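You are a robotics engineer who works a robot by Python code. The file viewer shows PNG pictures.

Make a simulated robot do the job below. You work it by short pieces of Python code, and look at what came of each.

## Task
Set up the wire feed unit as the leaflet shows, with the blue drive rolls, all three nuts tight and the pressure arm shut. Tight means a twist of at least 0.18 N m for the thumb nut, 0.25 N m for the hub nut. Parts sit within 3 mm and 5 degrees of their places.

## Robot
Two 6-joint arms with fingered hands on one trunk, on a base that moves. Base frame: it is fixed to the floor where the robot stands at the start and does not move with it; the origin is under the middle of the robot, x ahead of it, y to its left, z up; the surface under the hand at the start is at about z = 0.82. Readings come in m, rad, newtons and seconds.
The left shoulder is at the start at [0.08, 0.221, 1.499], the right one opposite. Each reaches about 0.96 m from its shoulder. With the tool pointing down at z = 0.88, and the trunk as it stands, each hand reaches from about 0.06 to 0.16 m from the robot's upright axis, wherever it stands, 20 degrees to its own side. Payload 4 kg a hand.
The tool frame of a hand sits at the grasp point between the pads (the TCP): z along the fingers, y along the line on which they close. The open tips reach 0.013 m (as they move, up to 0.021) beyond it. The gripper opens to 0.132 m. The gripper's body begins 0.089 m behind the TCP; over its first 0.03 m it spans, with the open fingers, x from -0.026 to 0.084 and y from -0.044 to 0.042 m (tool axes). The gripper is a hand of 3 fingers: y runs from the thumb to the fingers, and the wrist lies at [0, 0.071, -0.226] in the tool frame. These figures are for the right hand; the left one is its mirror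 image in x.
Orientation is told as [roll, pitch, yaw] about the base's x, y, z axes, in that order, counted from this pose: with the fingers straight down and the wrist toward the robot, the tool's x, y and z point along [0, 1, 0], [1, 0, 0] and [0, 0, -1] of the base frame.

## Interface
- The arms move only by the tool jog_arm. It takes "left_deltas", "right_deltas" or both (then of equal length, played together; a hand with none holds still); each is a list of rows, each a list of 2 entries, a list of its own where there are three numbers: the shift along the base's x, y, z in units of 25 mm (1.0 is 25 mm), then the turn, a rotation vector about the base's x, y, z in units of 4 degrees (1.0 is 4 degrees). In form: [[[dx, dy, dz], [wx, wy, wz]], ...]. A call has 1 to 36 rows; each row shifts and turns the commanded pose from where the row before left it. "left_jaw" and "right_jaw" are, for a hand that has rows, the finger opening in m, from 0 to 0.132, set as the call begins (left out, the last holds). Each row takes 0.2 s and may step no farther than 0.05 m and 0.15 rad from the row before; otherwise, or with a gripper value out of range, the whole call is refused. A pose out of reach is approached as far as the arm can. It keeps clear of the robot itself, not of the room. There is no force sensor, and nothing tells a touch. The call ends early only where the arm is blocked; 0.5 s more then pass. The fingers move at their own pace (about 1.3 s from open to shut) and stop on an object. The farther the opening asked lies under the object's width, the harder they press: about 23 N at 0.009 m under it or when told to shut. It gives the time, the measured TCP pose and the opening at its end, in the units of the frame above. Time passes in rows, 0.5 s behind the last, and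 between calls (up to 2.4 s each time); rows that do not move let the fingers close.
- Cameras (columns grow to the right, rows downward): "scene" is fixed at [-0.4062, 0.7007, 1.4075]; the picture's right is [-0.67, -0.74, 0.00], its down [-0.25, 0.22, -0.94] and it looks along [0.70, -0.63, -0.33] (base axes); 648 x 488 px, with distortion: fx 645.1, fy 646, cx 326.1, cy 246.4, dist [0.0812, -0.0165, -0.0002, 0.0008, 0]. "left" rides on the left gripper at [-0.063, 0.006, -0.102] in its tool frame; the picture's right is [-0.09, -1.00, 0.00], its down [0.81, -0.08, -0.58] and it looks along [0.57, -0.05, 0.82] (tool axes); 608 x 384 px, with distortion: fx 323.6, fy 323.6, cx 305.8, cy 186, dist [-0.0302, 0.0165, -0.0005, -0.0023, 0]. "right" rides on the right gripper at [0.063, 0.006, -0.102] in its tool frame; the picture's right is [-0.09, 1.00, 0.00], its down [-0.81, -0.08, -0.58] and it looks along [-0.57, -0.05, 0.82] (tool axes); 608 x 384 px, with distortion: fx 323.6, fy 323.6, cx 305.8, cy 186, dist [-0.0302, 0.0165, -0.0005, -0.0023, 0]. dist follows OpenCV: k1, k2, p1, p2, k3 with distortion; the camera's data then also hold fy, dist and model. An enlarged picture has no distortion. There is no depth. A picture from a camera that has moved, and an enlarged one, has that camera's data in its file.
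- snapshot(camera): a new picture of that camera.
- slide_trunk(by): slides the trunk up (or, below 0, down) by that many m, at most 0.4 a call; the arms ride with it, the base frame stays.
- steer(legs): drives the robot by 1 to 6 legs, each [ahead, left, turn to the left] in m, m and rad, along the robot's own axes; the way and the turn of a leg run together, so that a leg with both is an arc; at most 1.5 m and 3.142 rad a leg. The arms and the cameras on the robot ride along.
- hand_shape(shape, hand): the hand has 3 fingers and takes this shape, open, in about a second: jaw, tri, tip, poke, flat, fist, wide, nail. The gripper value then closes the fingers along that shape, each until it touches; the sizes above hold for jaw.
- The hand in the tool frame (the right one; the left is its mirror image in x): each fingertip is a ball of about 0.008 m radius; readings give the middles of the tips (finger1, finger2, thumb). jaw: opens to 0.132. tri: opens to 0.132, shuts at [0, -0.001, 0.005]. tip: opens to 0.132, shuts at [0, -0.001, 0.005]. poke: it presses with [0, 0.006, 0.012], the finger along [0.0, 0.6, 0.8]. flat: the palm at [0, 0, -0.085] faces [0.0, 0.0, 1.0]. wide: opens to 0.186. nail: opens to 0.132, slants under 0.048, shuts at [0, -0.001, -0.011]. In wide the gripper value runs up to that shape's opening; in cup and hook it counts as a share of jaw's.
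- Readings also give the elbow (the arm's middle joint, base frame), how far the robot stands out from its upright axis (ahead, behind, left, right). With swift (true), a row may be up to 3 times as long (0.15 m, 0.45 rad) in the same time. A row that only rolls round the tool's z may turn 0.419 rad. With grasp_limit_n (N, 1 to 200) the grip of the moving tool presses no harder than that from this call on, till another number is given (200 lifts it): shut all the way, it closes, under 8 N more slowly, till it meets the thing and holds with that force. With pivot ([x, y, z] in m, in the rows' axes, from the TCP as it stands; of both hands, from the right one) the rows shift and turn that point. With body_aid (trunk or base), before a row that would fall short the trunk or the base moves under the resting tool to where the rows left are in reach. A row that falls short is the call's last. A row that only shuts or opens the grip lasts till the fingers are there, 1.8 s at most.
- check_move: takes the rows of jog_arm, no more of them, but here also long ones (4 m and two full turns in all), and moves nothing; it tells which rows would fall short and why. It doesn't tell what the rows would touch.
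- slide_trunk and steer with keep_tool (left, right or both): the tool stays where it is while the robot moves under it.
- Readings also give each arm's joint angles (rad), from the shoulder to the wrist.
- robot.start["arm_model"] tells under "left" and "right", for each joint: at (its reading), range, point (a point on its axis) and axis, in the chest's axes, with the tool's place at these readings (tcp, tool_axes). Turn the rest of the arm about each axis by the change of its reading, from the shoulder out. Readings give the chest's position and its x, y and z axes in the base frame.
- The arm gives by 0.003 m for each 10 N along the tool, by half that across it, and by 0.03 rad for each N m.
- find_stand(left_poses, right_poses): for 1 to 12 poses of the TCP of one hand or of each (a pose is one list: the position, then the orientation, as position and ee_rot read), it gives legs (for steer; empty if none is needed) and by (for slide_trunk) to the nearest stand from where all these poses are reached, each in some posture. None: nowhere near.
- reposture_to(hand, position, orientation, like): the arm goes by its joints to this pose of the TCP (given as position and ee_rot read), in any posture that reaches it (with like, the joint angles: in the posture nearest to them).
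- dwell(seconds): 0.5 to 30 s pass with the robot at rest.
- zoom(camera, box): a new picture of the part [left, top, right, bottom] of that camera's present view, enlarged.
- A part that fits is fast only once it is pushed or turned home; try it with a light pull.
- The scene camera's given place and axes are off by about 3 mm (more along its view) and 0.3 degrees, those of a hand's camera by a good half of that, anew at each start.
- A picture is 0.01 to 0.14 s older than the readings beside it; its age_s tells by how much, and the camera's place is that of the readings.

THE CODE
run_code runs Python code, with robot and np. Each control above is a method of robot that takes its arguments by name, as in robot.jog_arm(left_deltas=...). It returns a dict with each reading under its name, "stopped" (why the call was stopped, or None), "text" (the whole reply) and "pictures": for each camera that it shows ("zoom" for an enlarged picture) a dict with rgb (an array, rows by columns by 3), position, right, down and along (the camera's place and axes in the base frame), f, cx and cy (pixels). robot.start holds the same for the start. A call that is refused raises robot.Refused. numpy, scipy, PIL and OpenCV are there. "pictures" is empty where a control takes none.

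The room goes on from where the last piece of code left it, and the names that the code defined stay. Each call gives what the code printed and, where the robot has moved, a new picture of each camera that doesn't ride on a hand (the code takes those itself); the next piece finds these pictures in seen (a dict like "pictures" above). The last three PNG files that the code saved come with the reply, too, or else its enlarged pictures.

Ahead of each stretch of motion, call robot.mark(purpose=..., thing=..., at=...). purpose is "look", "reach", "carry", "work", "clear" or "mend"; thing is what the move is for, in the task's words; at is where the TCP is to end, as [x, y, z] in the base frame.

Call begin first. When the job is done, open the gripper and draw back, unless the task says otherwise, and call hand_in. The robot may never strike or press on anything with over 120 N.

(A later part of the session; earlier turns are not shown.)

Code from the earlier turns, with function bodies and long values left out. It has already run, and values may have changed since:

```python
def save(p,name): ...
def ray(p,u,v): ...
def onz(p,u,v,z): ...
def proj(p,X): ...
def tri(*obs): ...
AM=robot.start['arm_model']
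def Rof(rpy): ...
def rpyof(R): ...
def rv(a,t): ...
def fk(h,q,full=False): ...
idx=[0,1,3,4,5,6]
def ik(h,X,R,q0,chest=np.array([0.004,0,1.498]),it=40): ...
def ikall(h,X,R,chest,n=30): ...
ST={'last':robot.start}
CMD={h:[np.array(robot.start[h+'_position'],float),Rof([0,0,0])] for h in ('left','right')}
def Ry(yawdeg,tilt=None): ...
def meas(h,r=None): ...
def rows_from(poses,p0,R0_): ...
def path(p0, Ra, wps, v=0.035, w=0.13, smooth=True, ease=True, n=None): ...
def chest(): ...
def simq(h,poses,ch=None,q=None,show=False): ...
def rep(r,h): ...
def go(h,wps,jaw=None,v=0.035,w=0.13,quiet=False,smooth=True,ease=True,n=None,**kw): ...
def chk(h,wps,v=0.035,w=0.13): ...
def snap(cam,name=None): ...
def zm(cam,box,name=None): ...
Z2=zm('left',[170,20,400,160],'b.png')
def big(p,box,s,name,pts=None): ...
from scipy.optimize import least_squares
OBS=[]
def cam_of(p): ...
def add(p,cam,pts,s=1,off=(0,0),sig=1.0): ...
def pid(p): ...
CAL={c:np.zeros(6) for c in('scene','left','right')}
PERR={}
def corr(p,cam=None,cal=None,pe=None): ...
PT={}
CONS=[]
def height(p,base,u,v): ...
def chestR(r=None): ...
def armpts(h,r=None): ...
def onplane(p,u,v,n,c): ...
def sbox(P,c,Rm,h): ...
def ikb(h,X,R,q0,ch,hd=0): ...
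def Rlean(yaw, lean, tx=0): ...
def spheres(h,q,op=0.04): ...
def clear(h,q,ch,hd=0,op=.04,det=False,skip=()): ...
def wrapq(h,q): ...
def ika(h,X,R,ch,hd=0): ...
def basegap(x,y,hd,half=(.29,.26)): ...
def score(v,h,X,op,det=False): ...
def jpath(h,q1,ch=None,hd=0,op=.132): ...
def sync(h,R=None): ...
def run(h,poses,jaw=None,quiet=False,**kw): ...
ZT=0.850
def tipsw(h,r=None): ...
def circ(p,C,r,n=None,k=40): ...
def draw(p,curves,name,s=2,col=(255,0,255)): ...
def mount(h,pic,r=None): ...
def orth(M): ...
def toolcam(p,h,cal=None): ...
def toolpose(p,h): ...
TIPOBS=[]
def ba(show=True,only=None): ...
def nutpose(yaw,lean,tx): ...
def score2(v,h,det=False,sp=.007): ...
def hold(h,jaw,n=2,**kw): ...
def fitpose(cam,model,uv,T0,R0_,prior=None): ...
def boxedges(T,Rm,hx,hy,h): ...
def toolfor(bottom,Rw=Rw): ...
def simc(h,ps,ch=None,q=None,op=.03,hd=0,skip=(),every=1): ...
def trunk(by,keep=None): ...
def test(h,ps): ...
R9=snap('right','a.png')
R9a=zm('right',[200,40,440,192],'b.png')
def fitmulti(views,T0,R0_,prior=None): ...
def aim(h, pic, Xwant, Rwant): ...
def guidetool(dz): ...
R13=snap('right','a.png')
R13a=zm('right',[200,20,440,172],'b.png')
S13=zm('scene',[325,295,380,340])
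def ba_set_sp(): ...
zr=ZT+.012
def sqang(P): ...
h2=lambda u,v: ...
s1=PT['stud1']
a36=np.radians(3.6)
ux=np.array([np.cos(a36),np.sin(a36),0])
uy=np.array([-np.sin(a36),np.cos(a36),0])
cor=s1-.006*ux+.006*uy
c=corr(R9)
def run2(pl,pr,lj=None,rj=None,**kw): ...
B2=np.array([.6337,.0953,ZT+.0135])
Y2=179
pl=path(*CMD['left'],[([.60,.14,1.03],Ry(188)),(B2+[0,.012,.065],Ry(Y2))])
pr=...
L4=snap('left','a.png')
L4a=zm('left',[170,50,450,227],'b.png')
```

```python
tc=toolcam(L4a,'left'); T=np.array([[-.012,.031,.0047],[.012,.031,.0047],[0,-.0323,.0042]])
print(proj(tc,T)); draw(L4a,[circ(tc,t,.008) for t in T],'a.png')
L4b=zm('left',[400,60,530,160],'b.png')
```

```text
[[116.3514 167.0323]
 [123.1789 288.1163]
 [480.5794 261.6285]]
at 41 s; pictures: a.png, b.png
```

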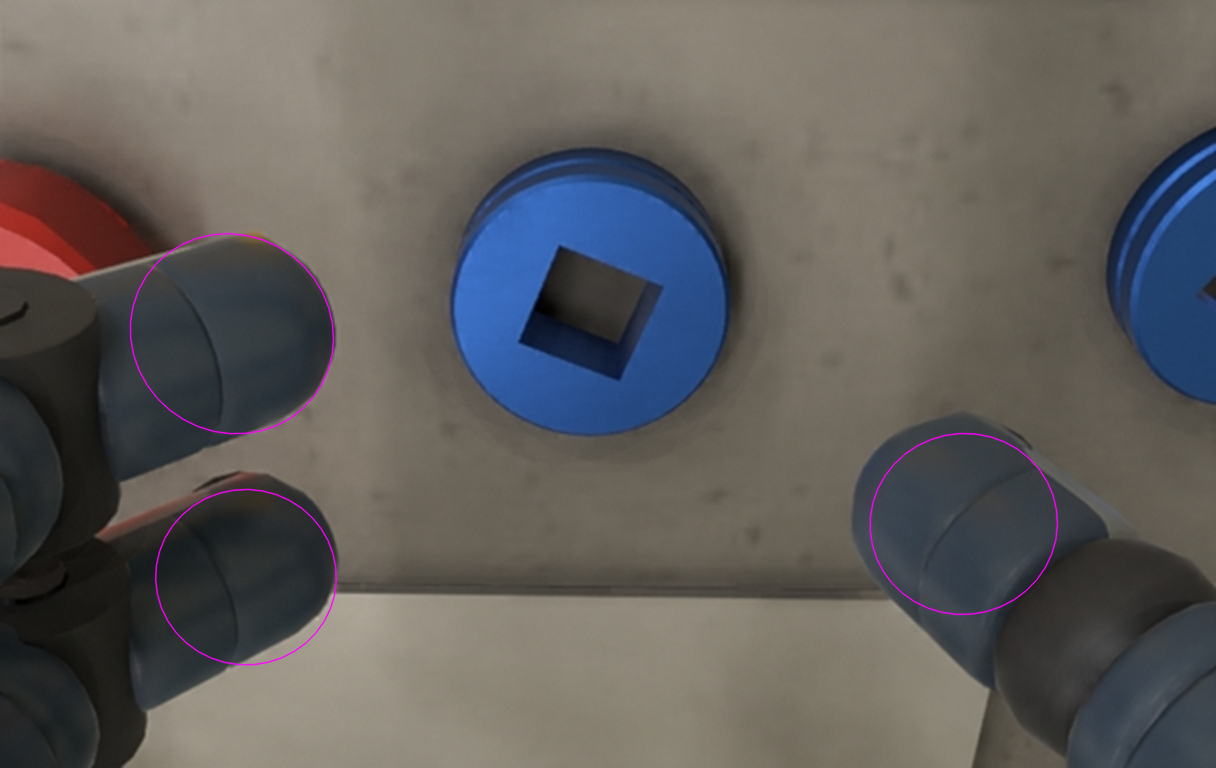

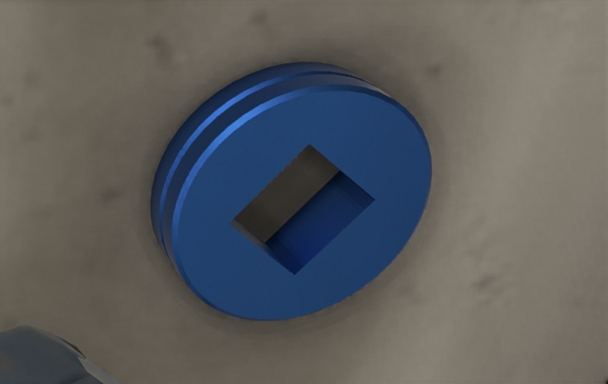

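```python
SP=np.r_[[.0007]*3,[.0012]*3]
def ba(show=True,only=None):
    names=sorted({o[2] for o in OBS}); names=[n for n in names if len({pid(o[0]) for o in OBS if o[2]==n})>1]
    ob=[o for o in OBS if o[2] in names]
    pids=sorted({pid(o[0]) for o in ob if o[1]!='scene'})
    X0=[PT[n] if n in PT else tri(*[(o[0],o[3],o[4]) for o in ob if o[2]==n])[0] for n in names]
    cams=['scene','left','right']
    x0=np.r_[np.concatenate([CAL[c] for c in cams]),np.concatenate([PERR.get(k,np.zeros(6)) for k in pids]),np.concatenate(X0)]
    sg={'scene':np.r_[.003,.003,.006,[.0052]*3],'left':np.r_[.0018,.0018,.003,[.003]*3],'right':np.r_[.0018,.0018,.003,[.003]*3]}
    pics={}
    for o in ob: pics.setdefault(id(o[0]),[]).append(o)
    PID={k:pid(v[0][0]) for k,v in pics.items()}; cache={}
    def f(x,det=False):
        C={c:x[6*i:6*i+6] for i,c in enumerate(cams)}; E={k:x[18+6*i:24+6*i] for i,k in enumerate(pids)}
        P=dict(zip(names,x[18+6*len(pids):].reshape(-1,3))); res=[];dd=[]
        for kk,os_ in pics.items():
            p,cam=os_[0][:2]; pe=E.get(PID[kk],np.zeros(6)); XX=np.array([P[o[2]] for o in os_]); key=(kk,(C[cam]+pe).tobytes(),XX.tobytes())
            if key not in cache:
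                uv=proj(corr(p,cam,C[cam],pe),XX); cache[key]=(uv-np.array([[o[3],o[4]] for o in os_]))/np.array([[o[5]] for o in os_])
            e=cache[key]; res.append(e.ravel())
            if det: dd+=[(cam,o[2],ee.round(1)) for o,ee in zip(os_,e) if np.abs(ee).max()>2.5]
        for i,(p,h,T,uv,s) in enumerate(TIPOBS):
            key=(i,C[h].tobytes())
            if key not in cache: cache[key]=((proj(toolcam(p,h,C[h]),T)-uv)/s).ravel()
            res.append(cache[key])
        res+= [C[c]/sg[c] for c in cams]+[E[k]/SP for k in pids]+[np.atleast_1d(c(P)) for c in CONS]
        if det: return C,E,P,dd
        return np.concatenate(res)
    s=least_squares(f,x0,x_scale=0.001,loss='soft_l1',f_scale=2.0,max_nfev=12)
    C,E,P,dd=f(s.x,True); CAL.update(C);PERR.update(E);PT.update(P)
    print('cost',round(s.cost,1),dd)
    for c in cams: print(c,(C[c][:3]*1000).round(1),np.degrees(C[c][3:]).round(2),end='; ')
    print()
    if show:
        for n in (only or names): print(' ',n,P[n])
TIPOBS.append((L4a,'left',T,(np.array([[234,333],[247,566],[947,515]])+.5)/2-.5,4.0))
add(L4a,'left',dict(b2a=(560,246),b2b=(663,287),b2c=(620,380),b2d=(519,342)),s=2,sig=2)
add(Z2,'left',dict(b2a=(116,96),b2b=(152,127),b2c=(128,160),b2d=(91,130),b1a=(383,181),b1b=(404,214),b1c=(371,237),b1d=(347,203)))
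add(L4b,'left',dict(b1a=(309,143),b1b=(375,199),b1c=(296,275),b1d=(230,221)),sig=2)
add(L4,'left',dict(red2=(438.5,285),foot=(402,190),prop=(372,268)),sig=1)
CONS.append(lambda P:[(P[a][2]-P['blue1'][2])/.0003 for a in('b2a','b2b','b2c','b2d','b1a','b1b','b1c','b1d')])
ba(only=['blue1','blue2','stud1','foot','hubnut','blk','yel'])
print(sqang([PT['b2'+k] for k in 'abcd']),sqang([PT['b1'+k] for k in 'abcd'])); print(toolpose(L4,'left')[0],CMD['left'][0])
```

```text
cost 38.6 []
scene [-0.7  1.   1.3] [ 0.24 -0.08  0.19]; left [-0.1 -0.3  1.3] [ 0.09  0.04 -0.05]; right [-0.2  0.6 -1.3] [-0.13  0.04  0.05]; 
  blue1 [0.7212 0.1078 0.8613]
  blue2 [0.6335 0.0955 0.8615]
  stud1 [ 0.3416 -0.0068  0.9185]
  foot [0.7035 0.0478 0.8516]
  hubnut [0.5553 0.0864 0.8709]
  blk [0.5141 0.1765 0.8662]
  yel [0.6012 0.1881 0.8646]
(np.float64(-17.44112663236125), np.float64(0.014476270954721374), array([0.6335, 0.0952, 0.8613])) (np.float64(-30.248511550524473), np.float64(0.014556387874314266), array([0.7218, 0.1073, 0.8613]))
[0.6325 0.1081 0.9311] [0.6337 0.1073 0.9285]
at 41 s; pictures: none, as the robot has not moved
```

```python
X,R=aim('left',L4,[.635,.0952,.8636],Ry(179)); R=Ry(179); print(X)
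robot.mark(purpose='reach',thing='blue drive roll',at=X.tolist())
go('left',[(X+[0,0,.025],R),(X,R)],v=.02)
L5=zm('left',[170,90,450,267],'a.png'); print(toolpose(L5,'left')[0])
hold('left',0.0,n=1,grasp_limit_n=16); print(ST['last']['left_fingertips'])
L6=zm('left',[170,90,450,267],'b.png')
```

```text
[0.6362 0.0944 0.861 ]
t=43.0 left p=[0.6351 0.0953 0.8641] rpy=[  0.     0.   178.82] open=0.0473 errmm=[-1.1  0.9  3.1] erot=[ 0.    0.   -0.18] stop=None chest=[0.0612, -0.0311, 1.5465] q=[-0.215  0.176  1.23  -0.187 -0.726 -2.848]
[0.6355 0.0958 0.8658]
t=43.9 left p=[0.6363 0.0952 0.8643] rpy=[  0.11   0.11 178.82] open=0.0366 errmm=[0.1 0.8 3.3] erot=[-0.12 -0.11 -0.18] stop=None chest=[0.0615, -0.0314, 1.5464] q=[-0.215  0.176  1.23  -0.185 -0.726 -2.85 ]
[[-0.0121, 0.0249, 0.0049], [0.0124, 0.0265, 0.0044], [0.0004, -0.0269, 0.0035]]
at 44 s; pictures: scene, a.png, b.png
```

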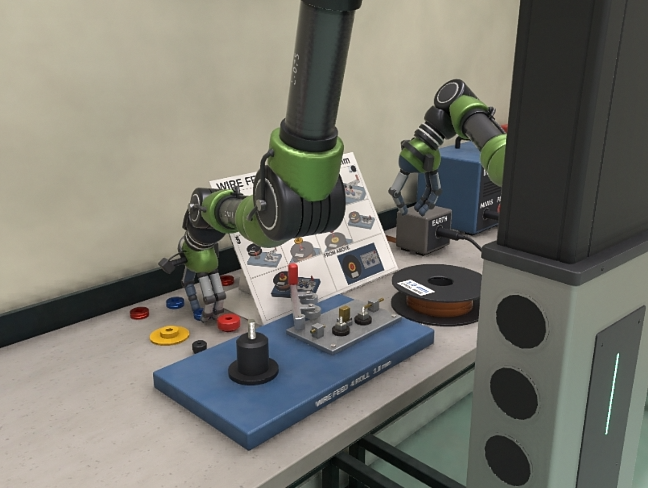

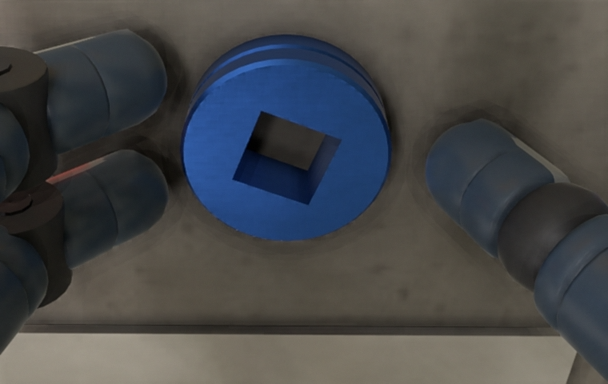

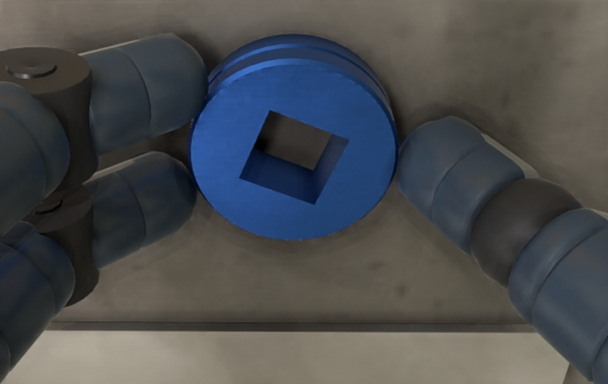

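```python
ST2=np.array([.3455,-.0666,.9185]); ST1=PT['stud1'].copy()
p0=CMD['left'][0]
Xh=np.array([ST2[0]+.002,ST2[1]-.012,.95])
pl=path(*CMD['left'],[(p0+[0,.003,.04],Ry(179)),([.56,.10,.95],Ry(184)),([.42,0.0,.965],Ry(194)),(Xh,Ry(200))],v=.03)
simc('left',pl,op=.036,every=3,skip=('unit',))
robot.mark(purpose='carry',thing='blue drive roll',at=[ST2[0],ST2[1],.91])
run('left',pl); print(ST['last']['left_fingertips'])
L7=snap('left','a.png'); L7a=zm('left',[190,40,440,230],'b.png'); S7=zm('scene',[335,275,390,335],'c.png')
```

```text
[0.636 0.096 0.877] [-0.21  0.18  1.26 -0.18 -0.76 -2.86] m 0.14 e 0.0 [(0.0193, 'leaf', 'flange'), (0.0529, 'table', 'tip')]
[0.581 0.099 0.937] [-0.25  0.01  1.64 -0.22 -0.99 -2.79] m 0.21 e 0.0 [(0.0317, 'leaf', 'palm'), (0.091, 'handle', 'f1')]
[0.508 0.063 0.956] [-0.43 -0.14  1.85 -0.39 -1.13 -2.52] m 0.48 e 0.0 [(0.0341, 'leaf', 'f2'), (0.062, 'handle', 'f2')]
[0.437 0.012 0.963] [-0.7  -0.22  1.94 -0.56 -1.3  -2.19] m 0.62 e 0.0 [(0.0374, 'handle', 'f2'), (0.0882, 'leaf', 'f2')]
[ 0.376 -0.048  0.956] [-0.99 -0.19  1.9  -0.67 -1.5  -1.87] m 0.5 e 0.0 [(0.0636, 'handle', 'knuckle'), (0.1265, 'hub', 'cam')]
[ 0.348 -0.079  0.95 ] [-1.11 -0.15  1.84 -0.69 -1.6  -1.73] m 0.41 e 0.0 [(0.0935, 'handle', 'knuckle'), (0.126, 'table', 'tip')]
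t=47.5 left p=[ 0.3461 -0.0753  0.951 ] rpy=[   0.06   -0.23 -159.91] open=0.0305 errmm=[-1.4  3.3  1. ] erot=[-0.13  0.2   0.09] stop=None chest=[0.0615, -0.0316, 1.5464] q=[-1.121 -0.162  1.864 -0.693 -1.606 -1.73 ]
[[-0.0118, 0.0213, 0.0042], [0.0124, 0.0219, 0.0048], [-0.0005, -0.0227, 0.0025]]
at 48 s; pictures: scene, a.png, b.png, c.png
```

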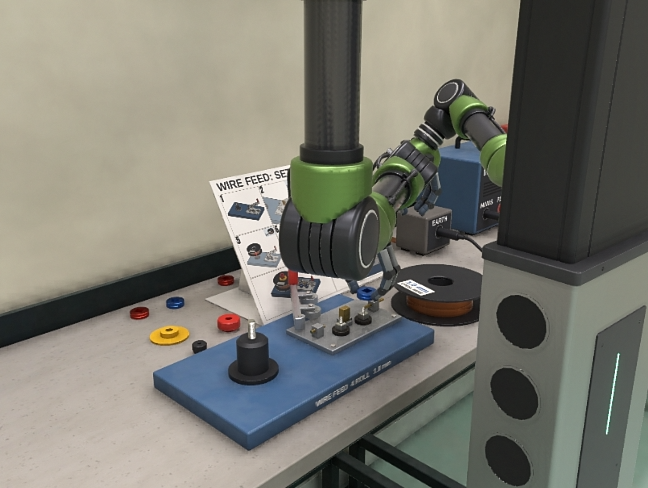

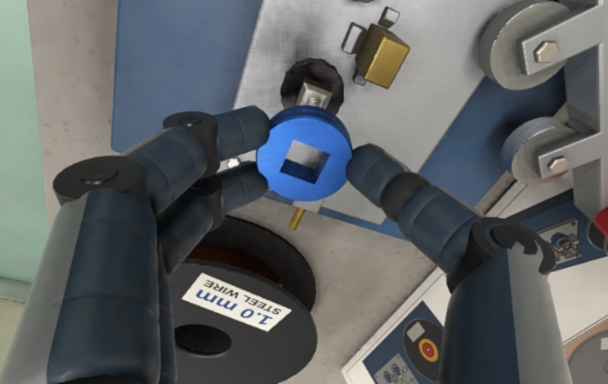

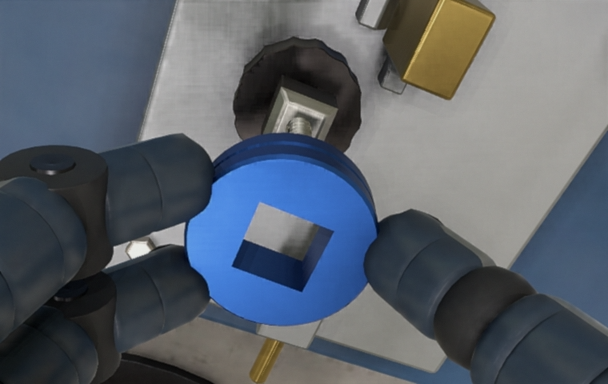

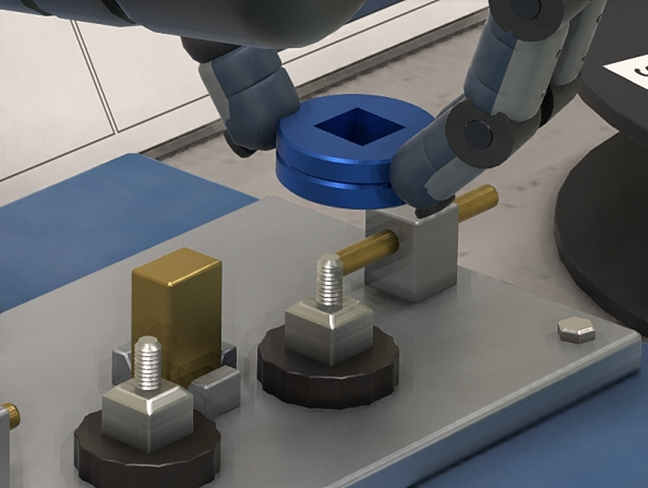

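```python
add(L7a,'left',dict(q2mp=(282,75),q2pp=(338,98),Gmm=(403,80),Gpm=(452,100),Gpp=(496,16)),sig=1.3)
add(S7,'scene',dict(q2mp=(331,333),q2pp=(285,315),Gpp=(131,270),Gpm=(184,247),Gmm=(223,262),Gmp=(170,287),stud1=(147,341),stud2=(329,258)),sig=1.5)
add(R13a,'right',dict(Gpp=(187,246),Gpm=(270.5,247),Gmm=(269,297.5),Gmp=(188,296.5),q2pp=(326,304)),sig=1.3)
add(L7a,'left',dict(r_mp=(260,202),r_pp=(335,231),r_pm=(302,292),r_mm=(232,266)),sig=1)
add(S7,'scene',dict(r_pp=(315,125),r_pm=(358,107),r_mm=(406,126),r_mp=(364,146)),sig=1.5)
ba(only=['stud1','q2mp','q2pp','Gpp','Gpm','Gmm','Gmp','r_mp','r_pp','r_pm','r_mm'])
sq=sqang([PT[k] for k in('r_mp','r_pp','r_pm','r_mm')]); print(sq)
print('stud2',onz(corr(S7),329,258,PT['stud1'][2]),(PT['q2mp']+PT['q2pp'])/2-.007*uy, PT['stud1']-.06*uy)
print(toolpose(L7,'left')[0],np.degrees(rpyof(toolpose(L7,'left')[1])),CMD['left'][0])
```

```text
cost 59.5 [('left', 'q2pp', array([1.1, 2.8])), ('right', 'q2pp', array([-0.2,  6. ]))]
scene [-0.5  0.1  0.3] [ 0.25 -0.09  0.18]; left [ 0.  -0.5  0.7] [ 0.02  0.02 -0.1 ]; right [-0.3  0.7 -2.4] [-0.15  0.03  0.08]; 
  stud1 [ 0.3417 -0.0068  0.9196]
  q2mp [ 0.3371 -0.0582  0.9065]
  q2pp [ 0.3519 -0.0583  0.9052]
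  Gpp [ 0.3673 -0.0264  0.9216]
  Gpm [ 0.3687 -0.0438  0.9215]
  Gmm [ 0.3577 -0.0446  0.9212]
  Gmp [ 0.3562 -0.0271  0.921 ]
  r_mp [ 0.3382 -0.0691  0.9481]
  r_pp [ 0.3532 -0.0686  0.9481]
  r_pm [ 0.3539 -0.0835  0.948 ]
  r_mm [ 0.3389 -0.0834  0.9486]
(np.float64(1.7629505844804583), np.float64(0.014808171668291951), array([ 0.346 , -0.0761,  0.9482]))
stud2 [ 0.3454 -0.0659  0.9196] [ 0.3449 -0.0652  0.9059] [ 0.3455 -0.0667  0.9196]
[ 0.3466 -0.0758  0.9521] [   0.0599   -0.1098 -160.0389] [ 0.3475 -0.0786  0.95  ]
at 48 s; pictures: none, as the robot has not moved
```

```python
OBS[:]=[o for o in OBS if o[2]!='q2pp']
ba(only=['stud1','q2mp','r_mp','r_pm'])
sq=sqang([PT[k] for k in('r_mp','r_pp','r_pm','r_mm')]); print(sq)
ST1=PT['stud1'].copy(); ST2=(onz(corr(S7),329,258,ST1[2])+ST1-.06*uy)/2; print(ST2)
d=np.r_[ST2[:2]-sq[2][:2],0]; R=Ry(200+3.5-sq[0]); p0=CMD['left'][0]
dz=0.923-sq[2][2]
go('left',[(p0+d+[0,0,-.009],R),(p0+d+[0,0,dz],R)],v=.012)
L8=zm('left',[220,60,400,215],'a.png'); S8=zm('scene',[340,290,385,335],'b.png')
```

```text
cost 42.5 []
scene [-0.5  0.3  0.1] [ 0.28 -0.09  0.14]; left [ 0.1 -0.4  0.4] [ 0.03  0.01 -0.1 ]; right [-0.3  0.7 -2.5] [-0.12  0.02  0.05]; 
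  stud1 [ 0.3417 -0.0068  0.9199]
  q2mp [ 0.3369 -0.058   0.907 ]
  r_mp [ 0.3381 -0.0688  0.9485]
  r_pm [ 0.3535 -0.0829  0.9491]
(np.float64(2.3203301205873905), np.float64(0.014666747290715914), array([ 0.3458, -0.0757,  0.949 ]))
[ 0.3455 -0.0663  0.9199]
t=48.7 left p=[ 0.3449 -0.0692  0.925 ] rpy=[   0.     -0.29 -159.05] open=0.0305 errmm=[-2.3 -0.   1. ] erot=[-0.1   0.27 -0.23] stop=None chest=[0.0616, -0.0316, 1.5464] q=[-1.112 -0.175  1.799 -0.691 -1.553 -1.674]
at 49 s; pictures: scene, a.png, b.png
```

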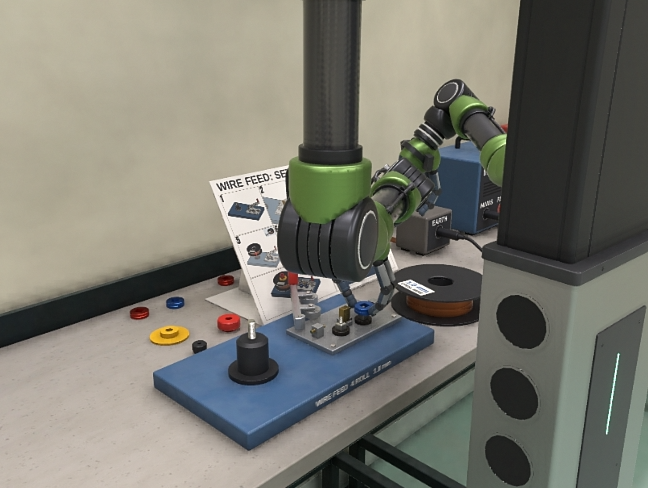

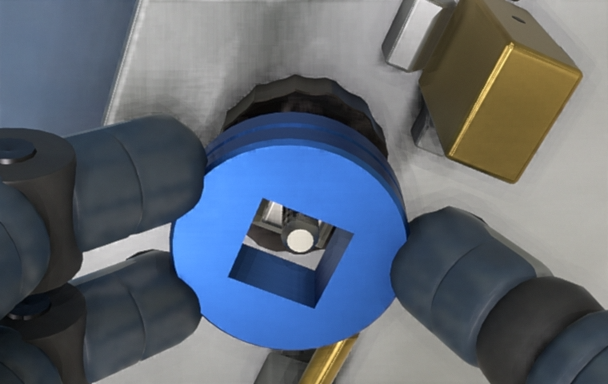

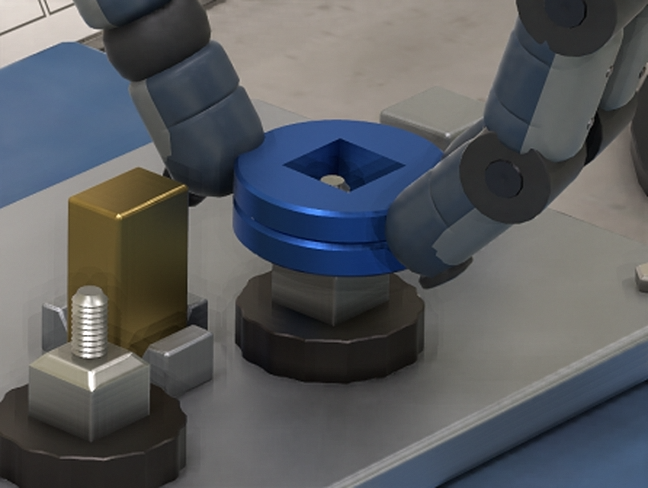

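```python
def reloff(Lp,Lsq,Lst,Sp,Ssq,Sst):
    cl=corr(Lp,'left'); cs=corr(Sp,'scene')
    P=[tri((cl,*a),(cs,*b))[0] for a,b in zip(Lsq,Ssq)]; s=tri((cl,*Lst),(cs,*Sst))
    sq=sqang(P); print(sq,s); return s[0]-sq[2],sq[0]
off,angq=reloff(L8,[(262,198),(354,234),(313,308),(228,278)],(300,239),S8,[(352,191),(283,164),(337,139),(405,165)],(333,180)); print(off,angq)
cl=corr(L8,'left'); print(sqang([onz(cl,*a,.9225) for a in [(262,198),(354,234),(313,308),(228,278)]]))
```

```text
(np.float64(4.191365954344115), np.float64(0.014156193901136312), array([ 0.3432, -0.0681,  0.9234])) (array([ 0.344 , -0.0662,  0.9208]), [0.0009, 0.0009])
[ 0.0008  0.0019 -0.0025] 4.191365954344115
(np.float64(3.3292532419823613), np.float64(0.014471413171933754), array([ 0.3429, -0.0694,  0.9225]))
at 49 s; pictures: none, as the robot has not moved
```

```python
p0,R=CMD['left']; d=np.array([.001,.0019,0])
run('left',[(p0+d,R),(p0+d+[0,0,-.003],R),(p0+d+[0,0,-.006],R),(p0+d+[0,0,-.009],R),(p0+d+[0,0,-.012],R),(p0+d+[0,0,-.0145],R)])
L9=zm('left',[220,60,400,215],'a.png'); S9_=zm('scene',[340,290,385,335],'b.png'); print(ST['last']['left_fingertips'])
```

```text
t=50.2 left p=[ 0.347  -0.0668  0.9122] rpy=[   0.11   -0.34 -159.05] open=0.0307 errmm=[-1.2  0.5  2.7] erot=[-0.23  0.28 -0.23] stop=None chest=[0.0611, -0.0314, 1.5465] q=[-1.105 -0.176  1.763 -0.691 -1.518 -1.655]
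[[-0.0118, 0.0213, 0.0042], [0.0124, 0.0219, 0.0048], [-0.0005, -0.0227, 0.0025]]
at 50 s; pictures: scene, a.png, b.png
```

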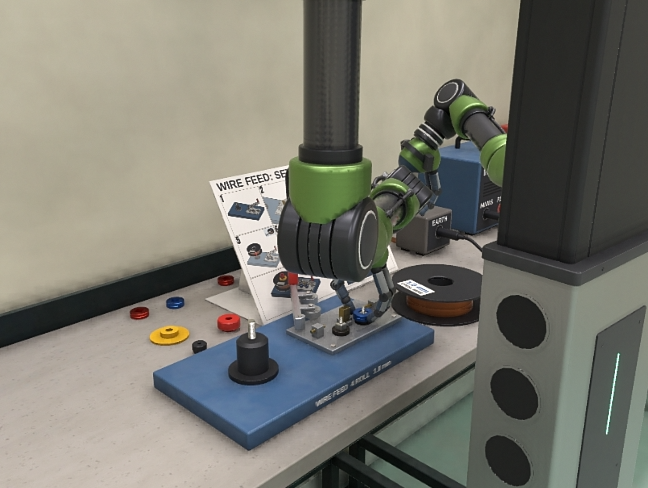

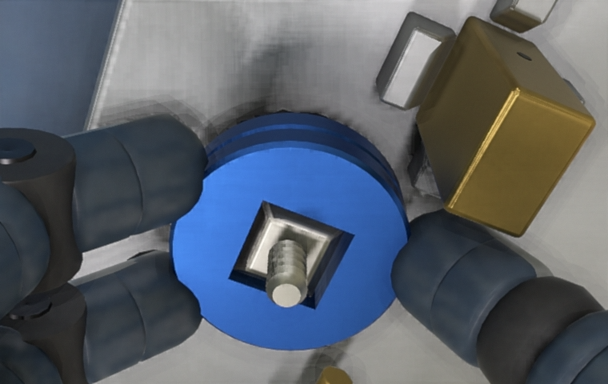

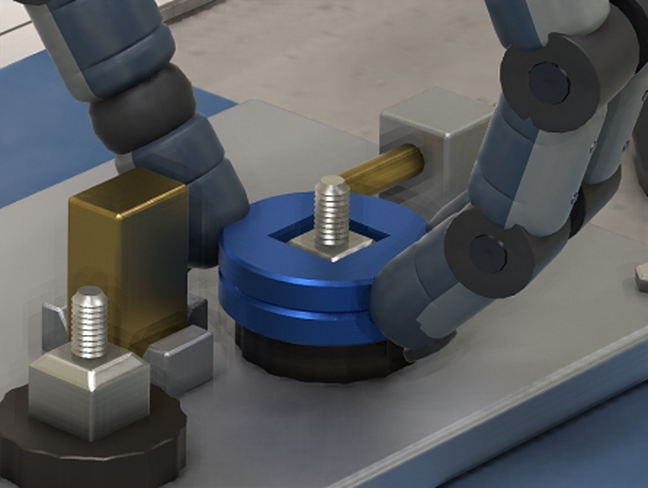

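```python
p0,R=CMD['left']
B1=np.array([.7218,.1073,.8636]); Y1=178
pl=path(p0+[0,0,.001],R,[(p0+[0,0,.045],R),([.42,0.0,.965],Ry(194)),([.56,.125,.965],Ry(186)),(B1+[-.003,.014,.055],Ry(Y1+1))],v=.035)
q=simc('left',pl,op=.043,every=2,skip=('unit',))
simc('left',path(*pl[-1],[(B1+[-.001,0,.02],Ry(Y1)),(B1+[-.001,0,-.002],Ry(Y1))],v=.02),q=q,op=.043)
robot.mark(purpose='clear',thing='blue drive roll',at=(p0+[0,0,.045]).tolist())
run('left',[(p0+[0,0,.001],R)],jaw=.043)
robot.mark(purpose='reach',thing='second blue drive roll',at=B1.tolist())
run('left',pl)
L10=zm('left',[170,40,450,217],'a.png'); S10_=zm('scene',[325,295,380,340],'b.png')
```

```text
[ 0.348 -0.067  0.93 ] [-1.1  -0.17  1.8  -0.69 -1.55 -1.69] m 0.45 e 0.0 [(0.0903, 'handle', 'knuckle'), (0.1056, 'table', 'tip')]
[ 0.386 -0.032  0.96 ] [-0.93 -0.21  1.93 -0.65 -1.47 -1.93] m 0.53 e 0.0 [(0.0525, 'handle', 'knuckle'), (0.1159, 'hub', 'cam')]
[0.437 0.015 0.965] [-0.69 -0.22  1.95 -0.55 -1.31 -2.19] m 0.62 e 0.0 [(0.0397, 'handle', 'f2'), (0.0869, 'leaf', 'f2')]
[0.489 0.061 0.965] [-0.46 -0.18  1.91 -0.43 -1.18 -2.45] m 0.55 e 0.0 [(0.0492, 'leaf', 'f2'), (0.0665, 'handle', 'tip')]
[0.541 0.108 0.965] [-0.27 -0.1   1.83 -0.28 -1.1  -2.71] m 0.29 e 0.0 [(0.064, 'leaf', 'f1'), (0.1019, 'handle', 'knuckle')]
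[0.604 0.124 0.952] [-0.18  0.05  1.63 -0.19 -1.01 -2.85] m 0.15 e 0.0 [(0.0511, 'leaf', 'palm'), (0.1147, 'hub', 'fore')]
[0.67  0.122 0.933] [-0.15  0.24  1.34 -0.14 -0.9  -2.93] m 0.07 e 0.0 [(0.0416, 'leaf', 'link6'), (0.0795, 'wall', 'knuckle')]
[0.719 0.121 0.919] [-0.13  0.39  1.07 -0.1  -0.78 -2.98] m 0.02 e 0.0 [(0.0214, 'leaf', 'wrist'), (0.0311, 'splash', 'f2')]
[0.719 0.117 0.908] [-0.14  0.41  1.03 -0.11 -0.74 -2.97] m 0.03 e 0.0 [(0.0148, 'leaf', 'wrist'), (0.026, 'splash', 'f2')]
[0.72 0.11 0.89] [-0.15  0.43  0.93 -0.12 -0.67 -2.96] m 0.05 e 0.0 [(0.0062, 'leaf', 'wrist'), (0.0222, 'splash', 'knuckle')]
[0.721 0.107 0.871] [-0.15  0.46  0.82 -0.14 -0.59 -2.94] m 0.07 e 0.0 [(0.0031, 'leaf', 'wrist'), (0.0093, 'splash', 'knuckle')]
[0.721 0.107 0.862] [-0.15  0.48  0.76 -0.15 -0.55 -2.93] m 0.08 e 0.0 [(0.0031, 'leaf', 'wrist'), (0.0086, 'splash', 'knuckle')]
t=51.0 left p=[ 0.3473 -0.0672  0.9111] rpy=[   0.11   -0.34 -159.05] open=0.0389 errmm=[-0.9  0.1  0.6] erot=[-0.23  0.28 -0.23] stop=None chest=[0.0616, -0.0316, 1.5463] q=[-1.105 -0.176  1.759 -0.691 -1.517 -1.653]
t=54.6 left p=[0.7157 0.122  0.9185] rpy=[ -0.11  -0.11 178.93] open=0.0437 errmm=[-3.1  0.7 -0.1] erot=[ 0.12  0.11 -0.07] stop=None chest=[0.0625, -0.0322, 1.5459] q=[-0.131  0.368  1.122 -0.103 -0.799 -2.983]
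at 55 s; pictures: scene, a.png, b.png
```

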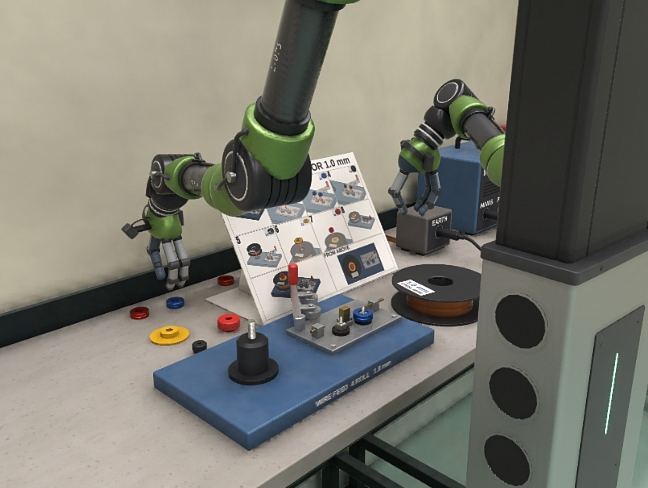

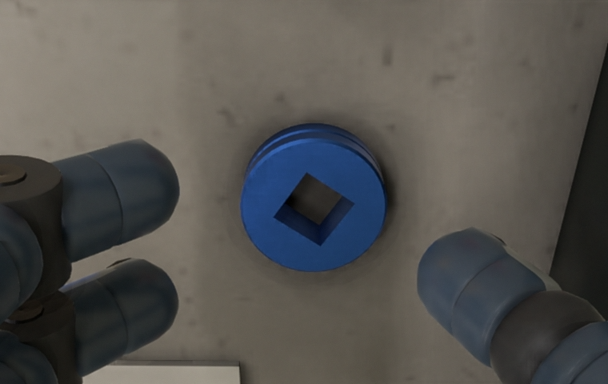

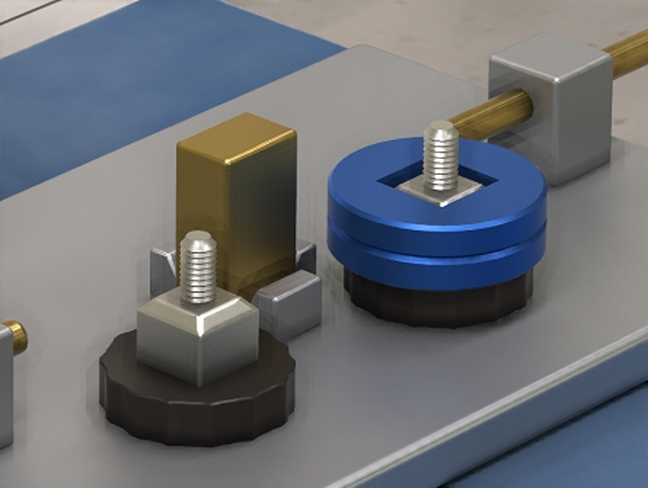

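```python
cl=corr(L10,'left'); sq=sqang([onz(cl,*a,.8618) for a in [(306,173),(355,203),(321,246),(273,216)]]); print(sq,toolpose(L10,'left')[0],onz(cl,582,130,ZT))
X=np.array([sq[2][0]-.0005+.0022,sq[2][1]-.0008,.8612]); R=Ry(178); print(X)
go('left',[(X+[0,0,.025],R),(X,R)],v=.016)
L11=zm('left',[170,90,520,311],'a.png')
hold('left',0.0,n=1,grasp_limit_n=16); print(ST['last']['left_fingertips'])
L12=zm('left',[170,90,450,267],'b.png')
```

```text
(np.float64(-29.822794954769726), np.float64(0.014643615839786529), array([0.7224, 0.1068, 0.8618])) [0.7167 0.1216 0.9186] [0.7882 0.1284 0.85  ]
[0.7241 0.106  0.8612]
t=56.2 left p=[0.7218 0.106  0.8646] rpy=[  0.23  -0.06 178.08] open=0.0442 errmm=[-2.3 -0.   3.4] erot=[-0.23  0.07  0.08] stop=None chest=[0.0606, -0.0305, 1.549] q=[-0.155  0.469  0.787 -0.143 -0.567 -2.923]
t=57.0 left p=[0.7221 0.1056 0.8647] rpy=[  0.23   0.06 178.08] open=0.0343 errmm=[-2.  -0.4  3.5] erot=[-0.23 -0.05  0.08] stop=None chest=[0.0611, -0.0307, 1.5488] q=[-0.155  0.468  0.791 -0.143 -0.567 -2.923]
[[-0.0115, 0.0261, 0.0045], [0.0124, 0.0252, 0.005], [0.0008, -0.0239, 0.0042]]
at 57 s; pictures: scene, a.png, b.png
```

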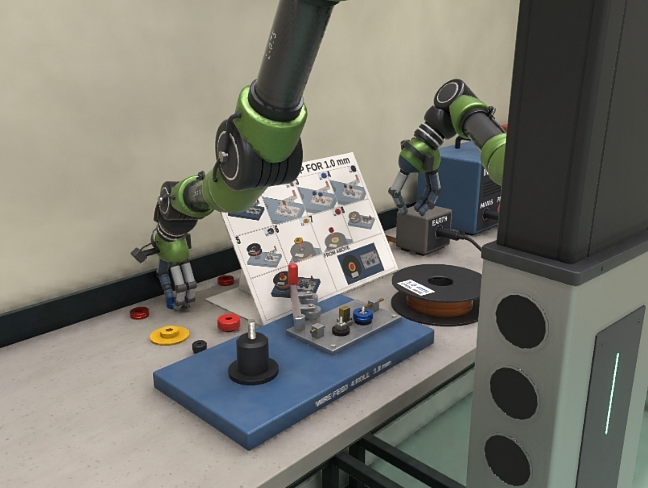

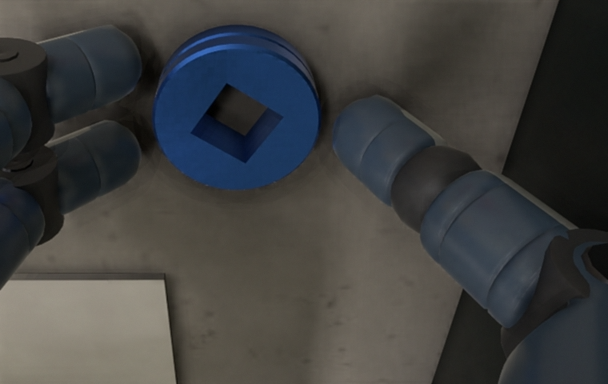

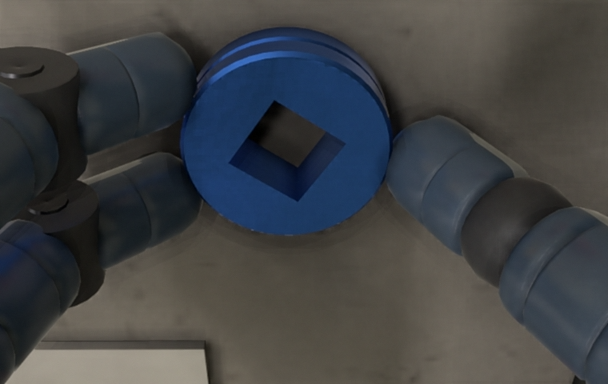

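```python
p0=CMD['left'][0]
Xh=np.array([ST1[0]+.002,ST1[1]-.002,.941])
pl=path(*CMD['left'],[(p0+[-.004,.008,.045],Ry(180)),([.58,.125,.95],Ry(186)),([.43,.04,.962],Ry(202)),(Xh+[0,0,.012],Ry(211.3)),(Xh,Ry(211.3))],v=.03)
simc('left',pl,op=.036,every=3,skip=('unit',))
robot.mark(purpose='carry',thing='second blue drive roll',at=[ST1[0],ST1[1],.91])
run('left',pl); print(ST['last']['left_fingertips'])
L13=zm('left',[200,40,420,215],'a.png'); S13_=zm('scene',[318,290,368,340],'b.png')
```

```text
[0.723 0.109 0.877] [-0.15  0.47  0.83 -0.15 -0.61 -2.92] m 0.08 e 0.0 [(0.0036, 'leaf', 'wrist'), (0.0117, 'splash', 'knuckle')]
[0.661 0.119 0.925] [-0.16  0.22  1.34 -0.17 -0.88 -2.87] m 0.13 e 0.0 [(0.0393, 'leaf', 'link6'), (0.0889, 'splash', 'f2')]
[0.577 0.121 0.949] [-0.2  -0.01  1.69 -0.23 -1.02 -2.77] m 0.23 e 0.0 [(0.0561, 'leaf', 'palm'), (0.1119, 'handle', 'knuckle')]
[0.5   0.08  0.956] [-0.41 -0.16  1.87 -0.44 -1.16 -2.42] m 0.59 e 0.0 [(0.0561, 'leaf', 'f2'), (0.0758, 'handle', 'f2')]
[0.424 0.037 0.961] [-0.68 -0.26  1.96 -0.61 -1.38 -2.04] m 0.6 e 0.0 [(0.0717, 'handle', 'f2'), (0.0739, 'hub', 'cam')]
[ 0.349 -0.006  0.951] [-1.   -0.28  1.95 -0.7  -1.63 -1.66] m 0.38 e 0.0 [(0.0952, 'hub', 'cam'), (0.1007, 'handle', 'knuckle')]
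[ 0.344 -0.009  0.941] [-1.02 -0.28  1.92 -0.7  -1.62 -1.63] m 0.38 e 0.0 [(0.0927, 'hub', 'cam'), (0.1042, 'handle', 'knuckle')]
t=61.8 left p=[ 0.343  -0.0082  0.9406] rpy=[   0.29   -0.11 -148.74] open=0.0302 errmm=[-0.7  0.6 -0.4] erot=[-0.3  -0.05 -0.04] stop=None chest=[0.0605, -0.0305, 1.5488] q=[-1.025 -0.286  1.934 -0.698 -1.625 -1.616]
[[-0.0119, 0.0238, 0.0047], [0.0118, 0.0219, 0.0052], [-0.0003, -0.022, 0.0028]]
at 62 s; pictures: scene, a.png, b.png
```

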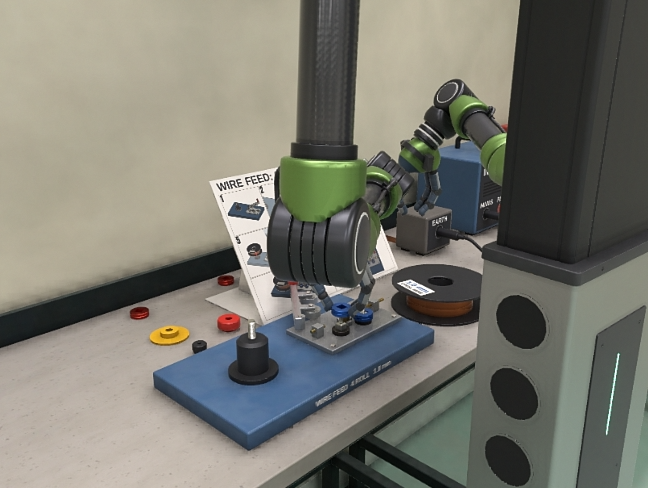

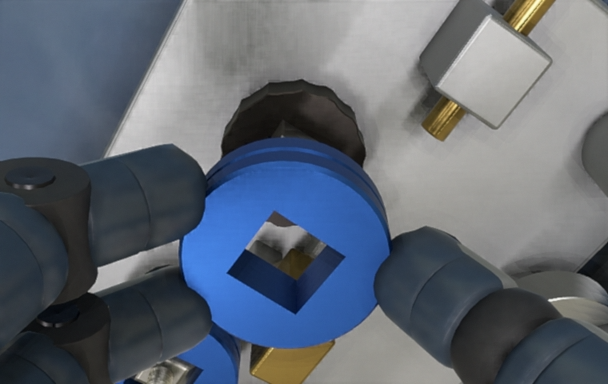

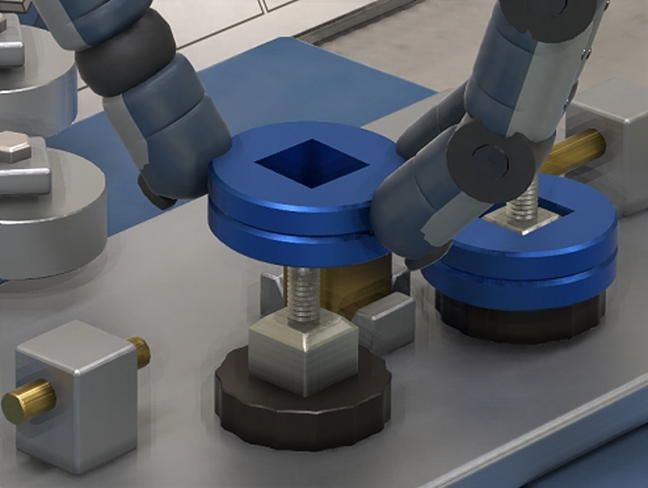

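```python
Lsq=[(274,210),(345,257),(296,315),(226,273)]
cl=corr(L13,'left'); cs=corr(S13_,'scene')
P=[tri((cl,*a),(cs,*b))[0] for a,b in zip(Lsq,[(312,188),(255,162),(308,139),(370,164)])]; sq=sqang(P); print(sq,sqang([onz(cl,*a,sq[2][2]) for a in Lsq]),ST1)
d=np.r_[ST1[:2]-sq[2][:2],0]; p0=CMD['left'][0]; R=Ry(211.3+3.5-sqang([onz(cl,*a,sq[2][2]) for a in Lsq])[0]); print(d)
go('left',[(p0+d+[0,0,-.004],R),(p0+d+[0,0,.9235-sq[2][2]],R)],v=.008)
L14=zm('left',[220,60,400,215],'a.png'); S14=zm('scene',[318,295,363,340],'b.png')
```

```text
(np.float64(1.4560188162908605), np.float64(0.014671807141136615), array([ 0.3414, -0.0089,  0.9388])) (np.float64(1.0782343889694108), np.float64(0.014748194388796654), array([ 0.3412, -0.0092,  0.9388])) [ 0.3417 -0.0068  0.9199]
[0.0003 0.0021 0.    ]
t=62.7 left p=[ 0.3433 -0.0082  0.927 ] rpy=[   0.11   -0.06 -146.22] open=0.0302 errmm=[-0.7 -1.5  1.3] erot=[-0.13 -0.02  0.06] stop=None chest=[0.0605, -0.0305, 1.5488] q=[-1.025 -0.281  1.887 -0.696 -1.621 -1.557]
at 63 s; pictures: scene, a.png, b.png
```

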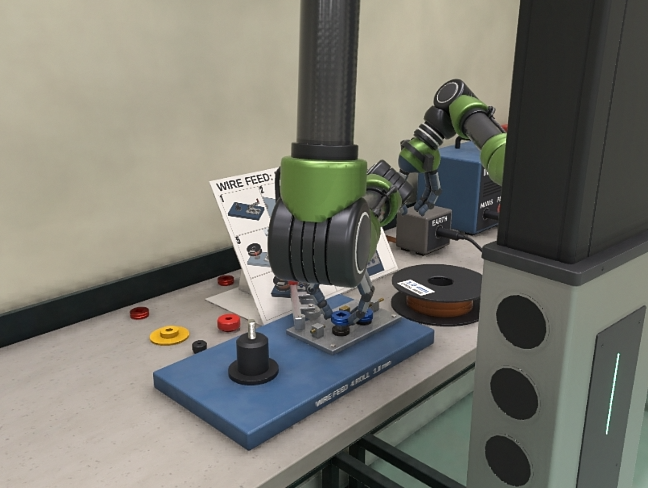

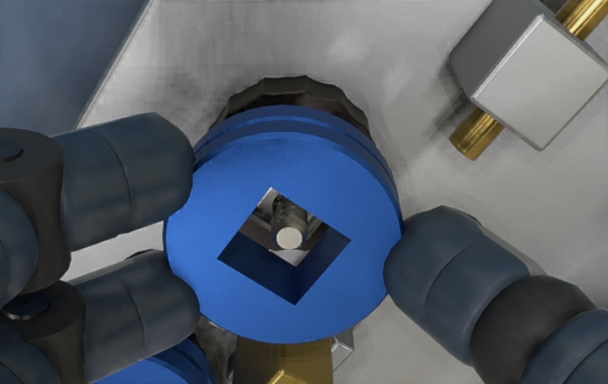

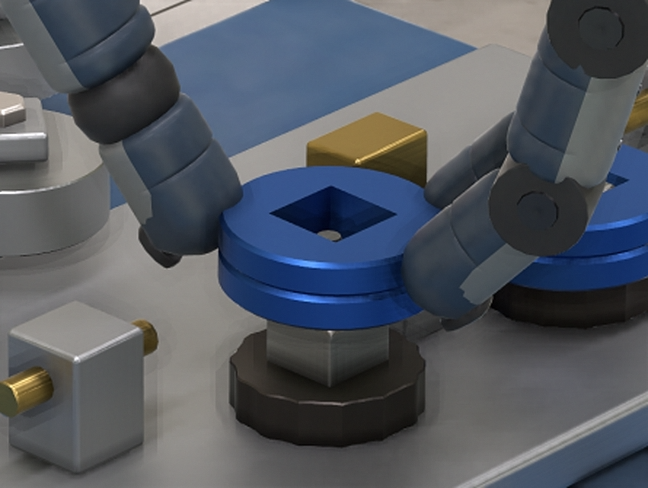

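```python
off,angq=reloff(L14,[(272,186),(351,240),(295,305),(217,258)],(289,238),S14,[(335,242),(269,213),(332,185),(398,213)],(329,236)); print(off,angq)
assert np.abs(off[:2]).max()<.003
p0,R=CMD['left']; d=np.r_[off[:2],0]; dz=-(0.0143+(-off[2]-.0025))
print(dz)
run('left',[(p0+d+[0,0,dz*t],R) for t in (0,.2,.42,.64,.85,1)])
L15=zm('left',[220,60,400,215],'a.png'); S15=zm('scene',[318,295,363,340],'b.png'); print(ST['last']['left_fingertips'])
```

```text
(np.float64(3.30271189053209), np.float64(0.01481420805801182), array([ 0.3409, -0.0072,  0.9242])) (array([ 0.342 , -0.0072,  0.9198]), [0.0001, 0.0001])
[ 0.001  -0.     -0.0044] 3.30271189053209
-0.01620880810341804
t=64.3 left p=[ 0.3426 -0.0062  0.9113] rpy=[   0.23   -0.06 -146.22] open=0.0305 errmm=[-2.4  0.5  1.8] erot=[-0.22 -0.08  0.06] stop=None chest=[0.0603, -0.0304, 1.549] q=[-1.019 -0.278  1.84  -0.696 -1.587 -1.532]
[[-0.0119, 0.0238, 0.0047], [0.0118, 0.0219, 0.0052], [-0.0002, -0.0221, 0.0036]]
at 64 s; pictures: scene, a.png, b.png
```

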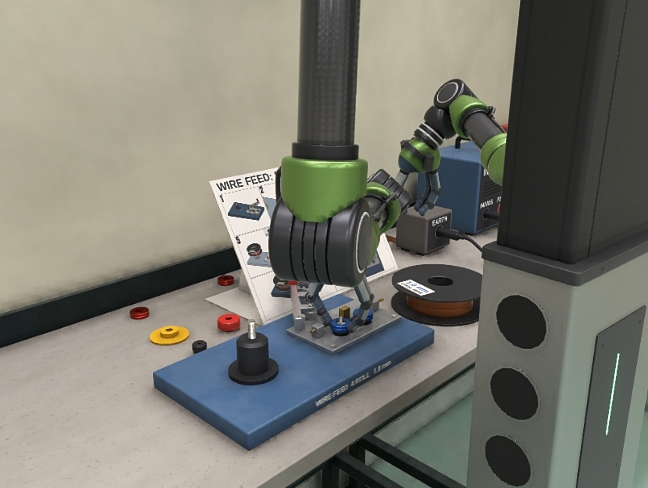

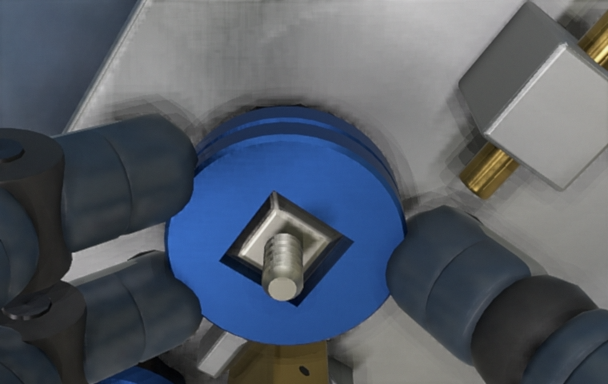

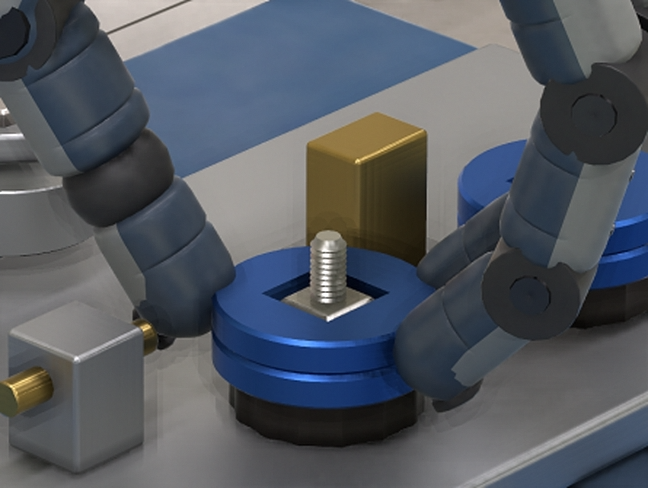

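```python
def yawrange(h,X,ch,hd=0):
    out=[]
    for yaw in range(0,360,10):
        q,o=ika(h,X,Ry(yaw),np.array(ch),hd); a=(q+np.pi)%(2*np.pi)-np.pi; rg=np.array(AM[h]['range'])
        m=min(min(a[i]-rg[i,0],rg[i,1]-a[i]) for i in idx)
        out.append('.' if o>0 else ('6' if abs(a[6])>2.97 else '5' if abs(a[5])>1.98 else 'b' if a[1]<-.4 else 'x' if m<.03 else 'O'))
    return ''.join(out)
print(' '*38+''.join(str(i//3%10) if i%3==0 else ' ' for i in range(36)),' (x30 deg)')
for h,X,nm in (('left',np.r_[ST1[:2],.935],'s1'),('right',np.r_[ST2[:2],.935],'s2'),('left',[.3475,.1786,.985],'hub'),('right',[.3475,.1786,.985],'hub')):
    for ch,hd in (([.06,-.03,1.549],0),([.06,-.03,1.586],0),([-.02,-.03,1.586],0),([-.08,-.03,1.586],0),([-.14,-.03,1.586],0),([.07,.02,1.586],.79),([.0,.02,1.586],-.4)):
        print(f'{h:5s} {nm:3s} {str(ch):22s} {hd:5.2f}',yawrange(h,X,ch,hd))
```

```text
0  1  2  3  4  5  6  7  8  9  0  1    (x30 deg)
left  s1  [0.06, -0.03, 1.549]    0.00 555OOOOOOObbbb6bbbOOOOOOO55555555555
left  s1  [0.06, -0.03, 1.586]    0.00 55OOOOOOOOObbb6bbOOOOOOOOO5555555555
left  s1  [-0.02, -0.03, 1.586]   0.00 555OOOOOOOOOOO66OOOOOOOOOOO555555555
left  s1  [-0.08, -0.03, 1.586]   0.00 555OOOOOOOOOOOO6OOOOOOOOOOOO55555555
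left  s1  [-0.14, -0.03, 1.586]   0.00 55OOOOOOOOOOOOO66OOOOOOOOOOOOO555555
left  s1  [0.07, 0.02, 1.586]     0.79 5OOOOOOOOOOOOOO6OOOOOOOOOOOOO5555555
left  s1  [0.0, 0.02, 1.586]     -0.40 55OOOOOOObbbb6bbbbOOOOOOOO5555555555
right s2  [0.06, -0.03, 1.549]    0.00 555555555555OOOOOObbbb6bbbbOOOOOOO55
right s2  [0.06, -0.03, 1.586]    0.00 55555555555OOOOOOOObbb6bbbOOOOOOOOO5
right s2  [-0.02, -0.03, 1.586]   0.00 555555555OOOOOOOOOOOO6OOOOOOOOOOOO55
right s2  [-0.08, -0.03, 1.586]   0.00 55555555OOOOOOOOOOOOO6OOOOOOOOOOOO55
right s2  [-0.14, -0.03, 1.586]   0.00 5555555OOOOOOOOOOOOO66OOOOOOOOOOOOO5
right s2  [0.07, 0.02, 1.586]     0.79 5555555bbbbbbbbbbbbbbbbbbbbbbbbb5555
right s2  [0.0, 0.02, 1.586]     -0.40 55555555OOOOOOOOOOOO6OOOOOOOOOOOO555
left  hub [0.06, -0.03, 1.549]    0.00 55555555bbbbbbbbbb6bbbbbbbbb55555555
left  hub [0.06, -0.03, 1.586]    0.00 55555555bbbbbbbbbb6bbbbbbbbbO5555555
left  hub [-0.02, -0.03, 1.586]   0.00 55555555OOOOOOObbb6bbOOOOOOOO5555555
left  hub [-0.08, -0.03, 1.586]   0.00 5555555OOOOOOOOOOO6OOOOOOOOOO5555555
left  hub [-0.14, -0.03, 1.586]   0.00 5555555OOOOOOOOOOO6OOOOOOOOOOO555555
left  hub [0.07, 0.02, 1.586]     0.79 5555555OOOOOOOOOO6OOOOOOOOOOO5555555
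left  hub [0.0, 0.02, 1.586]     -0.40 5555555bbbbbbbbbbbbbbbbbbbbbb5555555
right hub [0.06, -0.03, 1.549]    0.00 55555555555555OOOOOOOOOO66OOOOOOOOOO
right hub [0.06, -0.03, 1.586]    0.00 O55555555555OOOOOOOOOOOO66OOOOOOOOOO
right hub [-0.02, -0.03, 1.586]   0.00 OO55555555OOOOOOOOOOOOO66OOOOOOOOOOO
right hub [-0.08, -0.03, 1.586]   0.00 OO.......OOOOOOOOOOOOOO6OOOOOOOOOOOO
right hub [-0.14, -0.03, 1.586]   0.00 .............OOOOOOOOO66OOOOOOOOO...
right hub [0.07, 0.02, 1.586]     0.79 O55555555555555OOOOOObbbb66bbbbOOOOO
right hub [0.0, 0.02, 1.586]     -0.40 OOOOxxOOOOOOOOOOOOOOOOO6OOOOOOOOOOOO
at 64 s; pictures: none, as the robot has not moved
```

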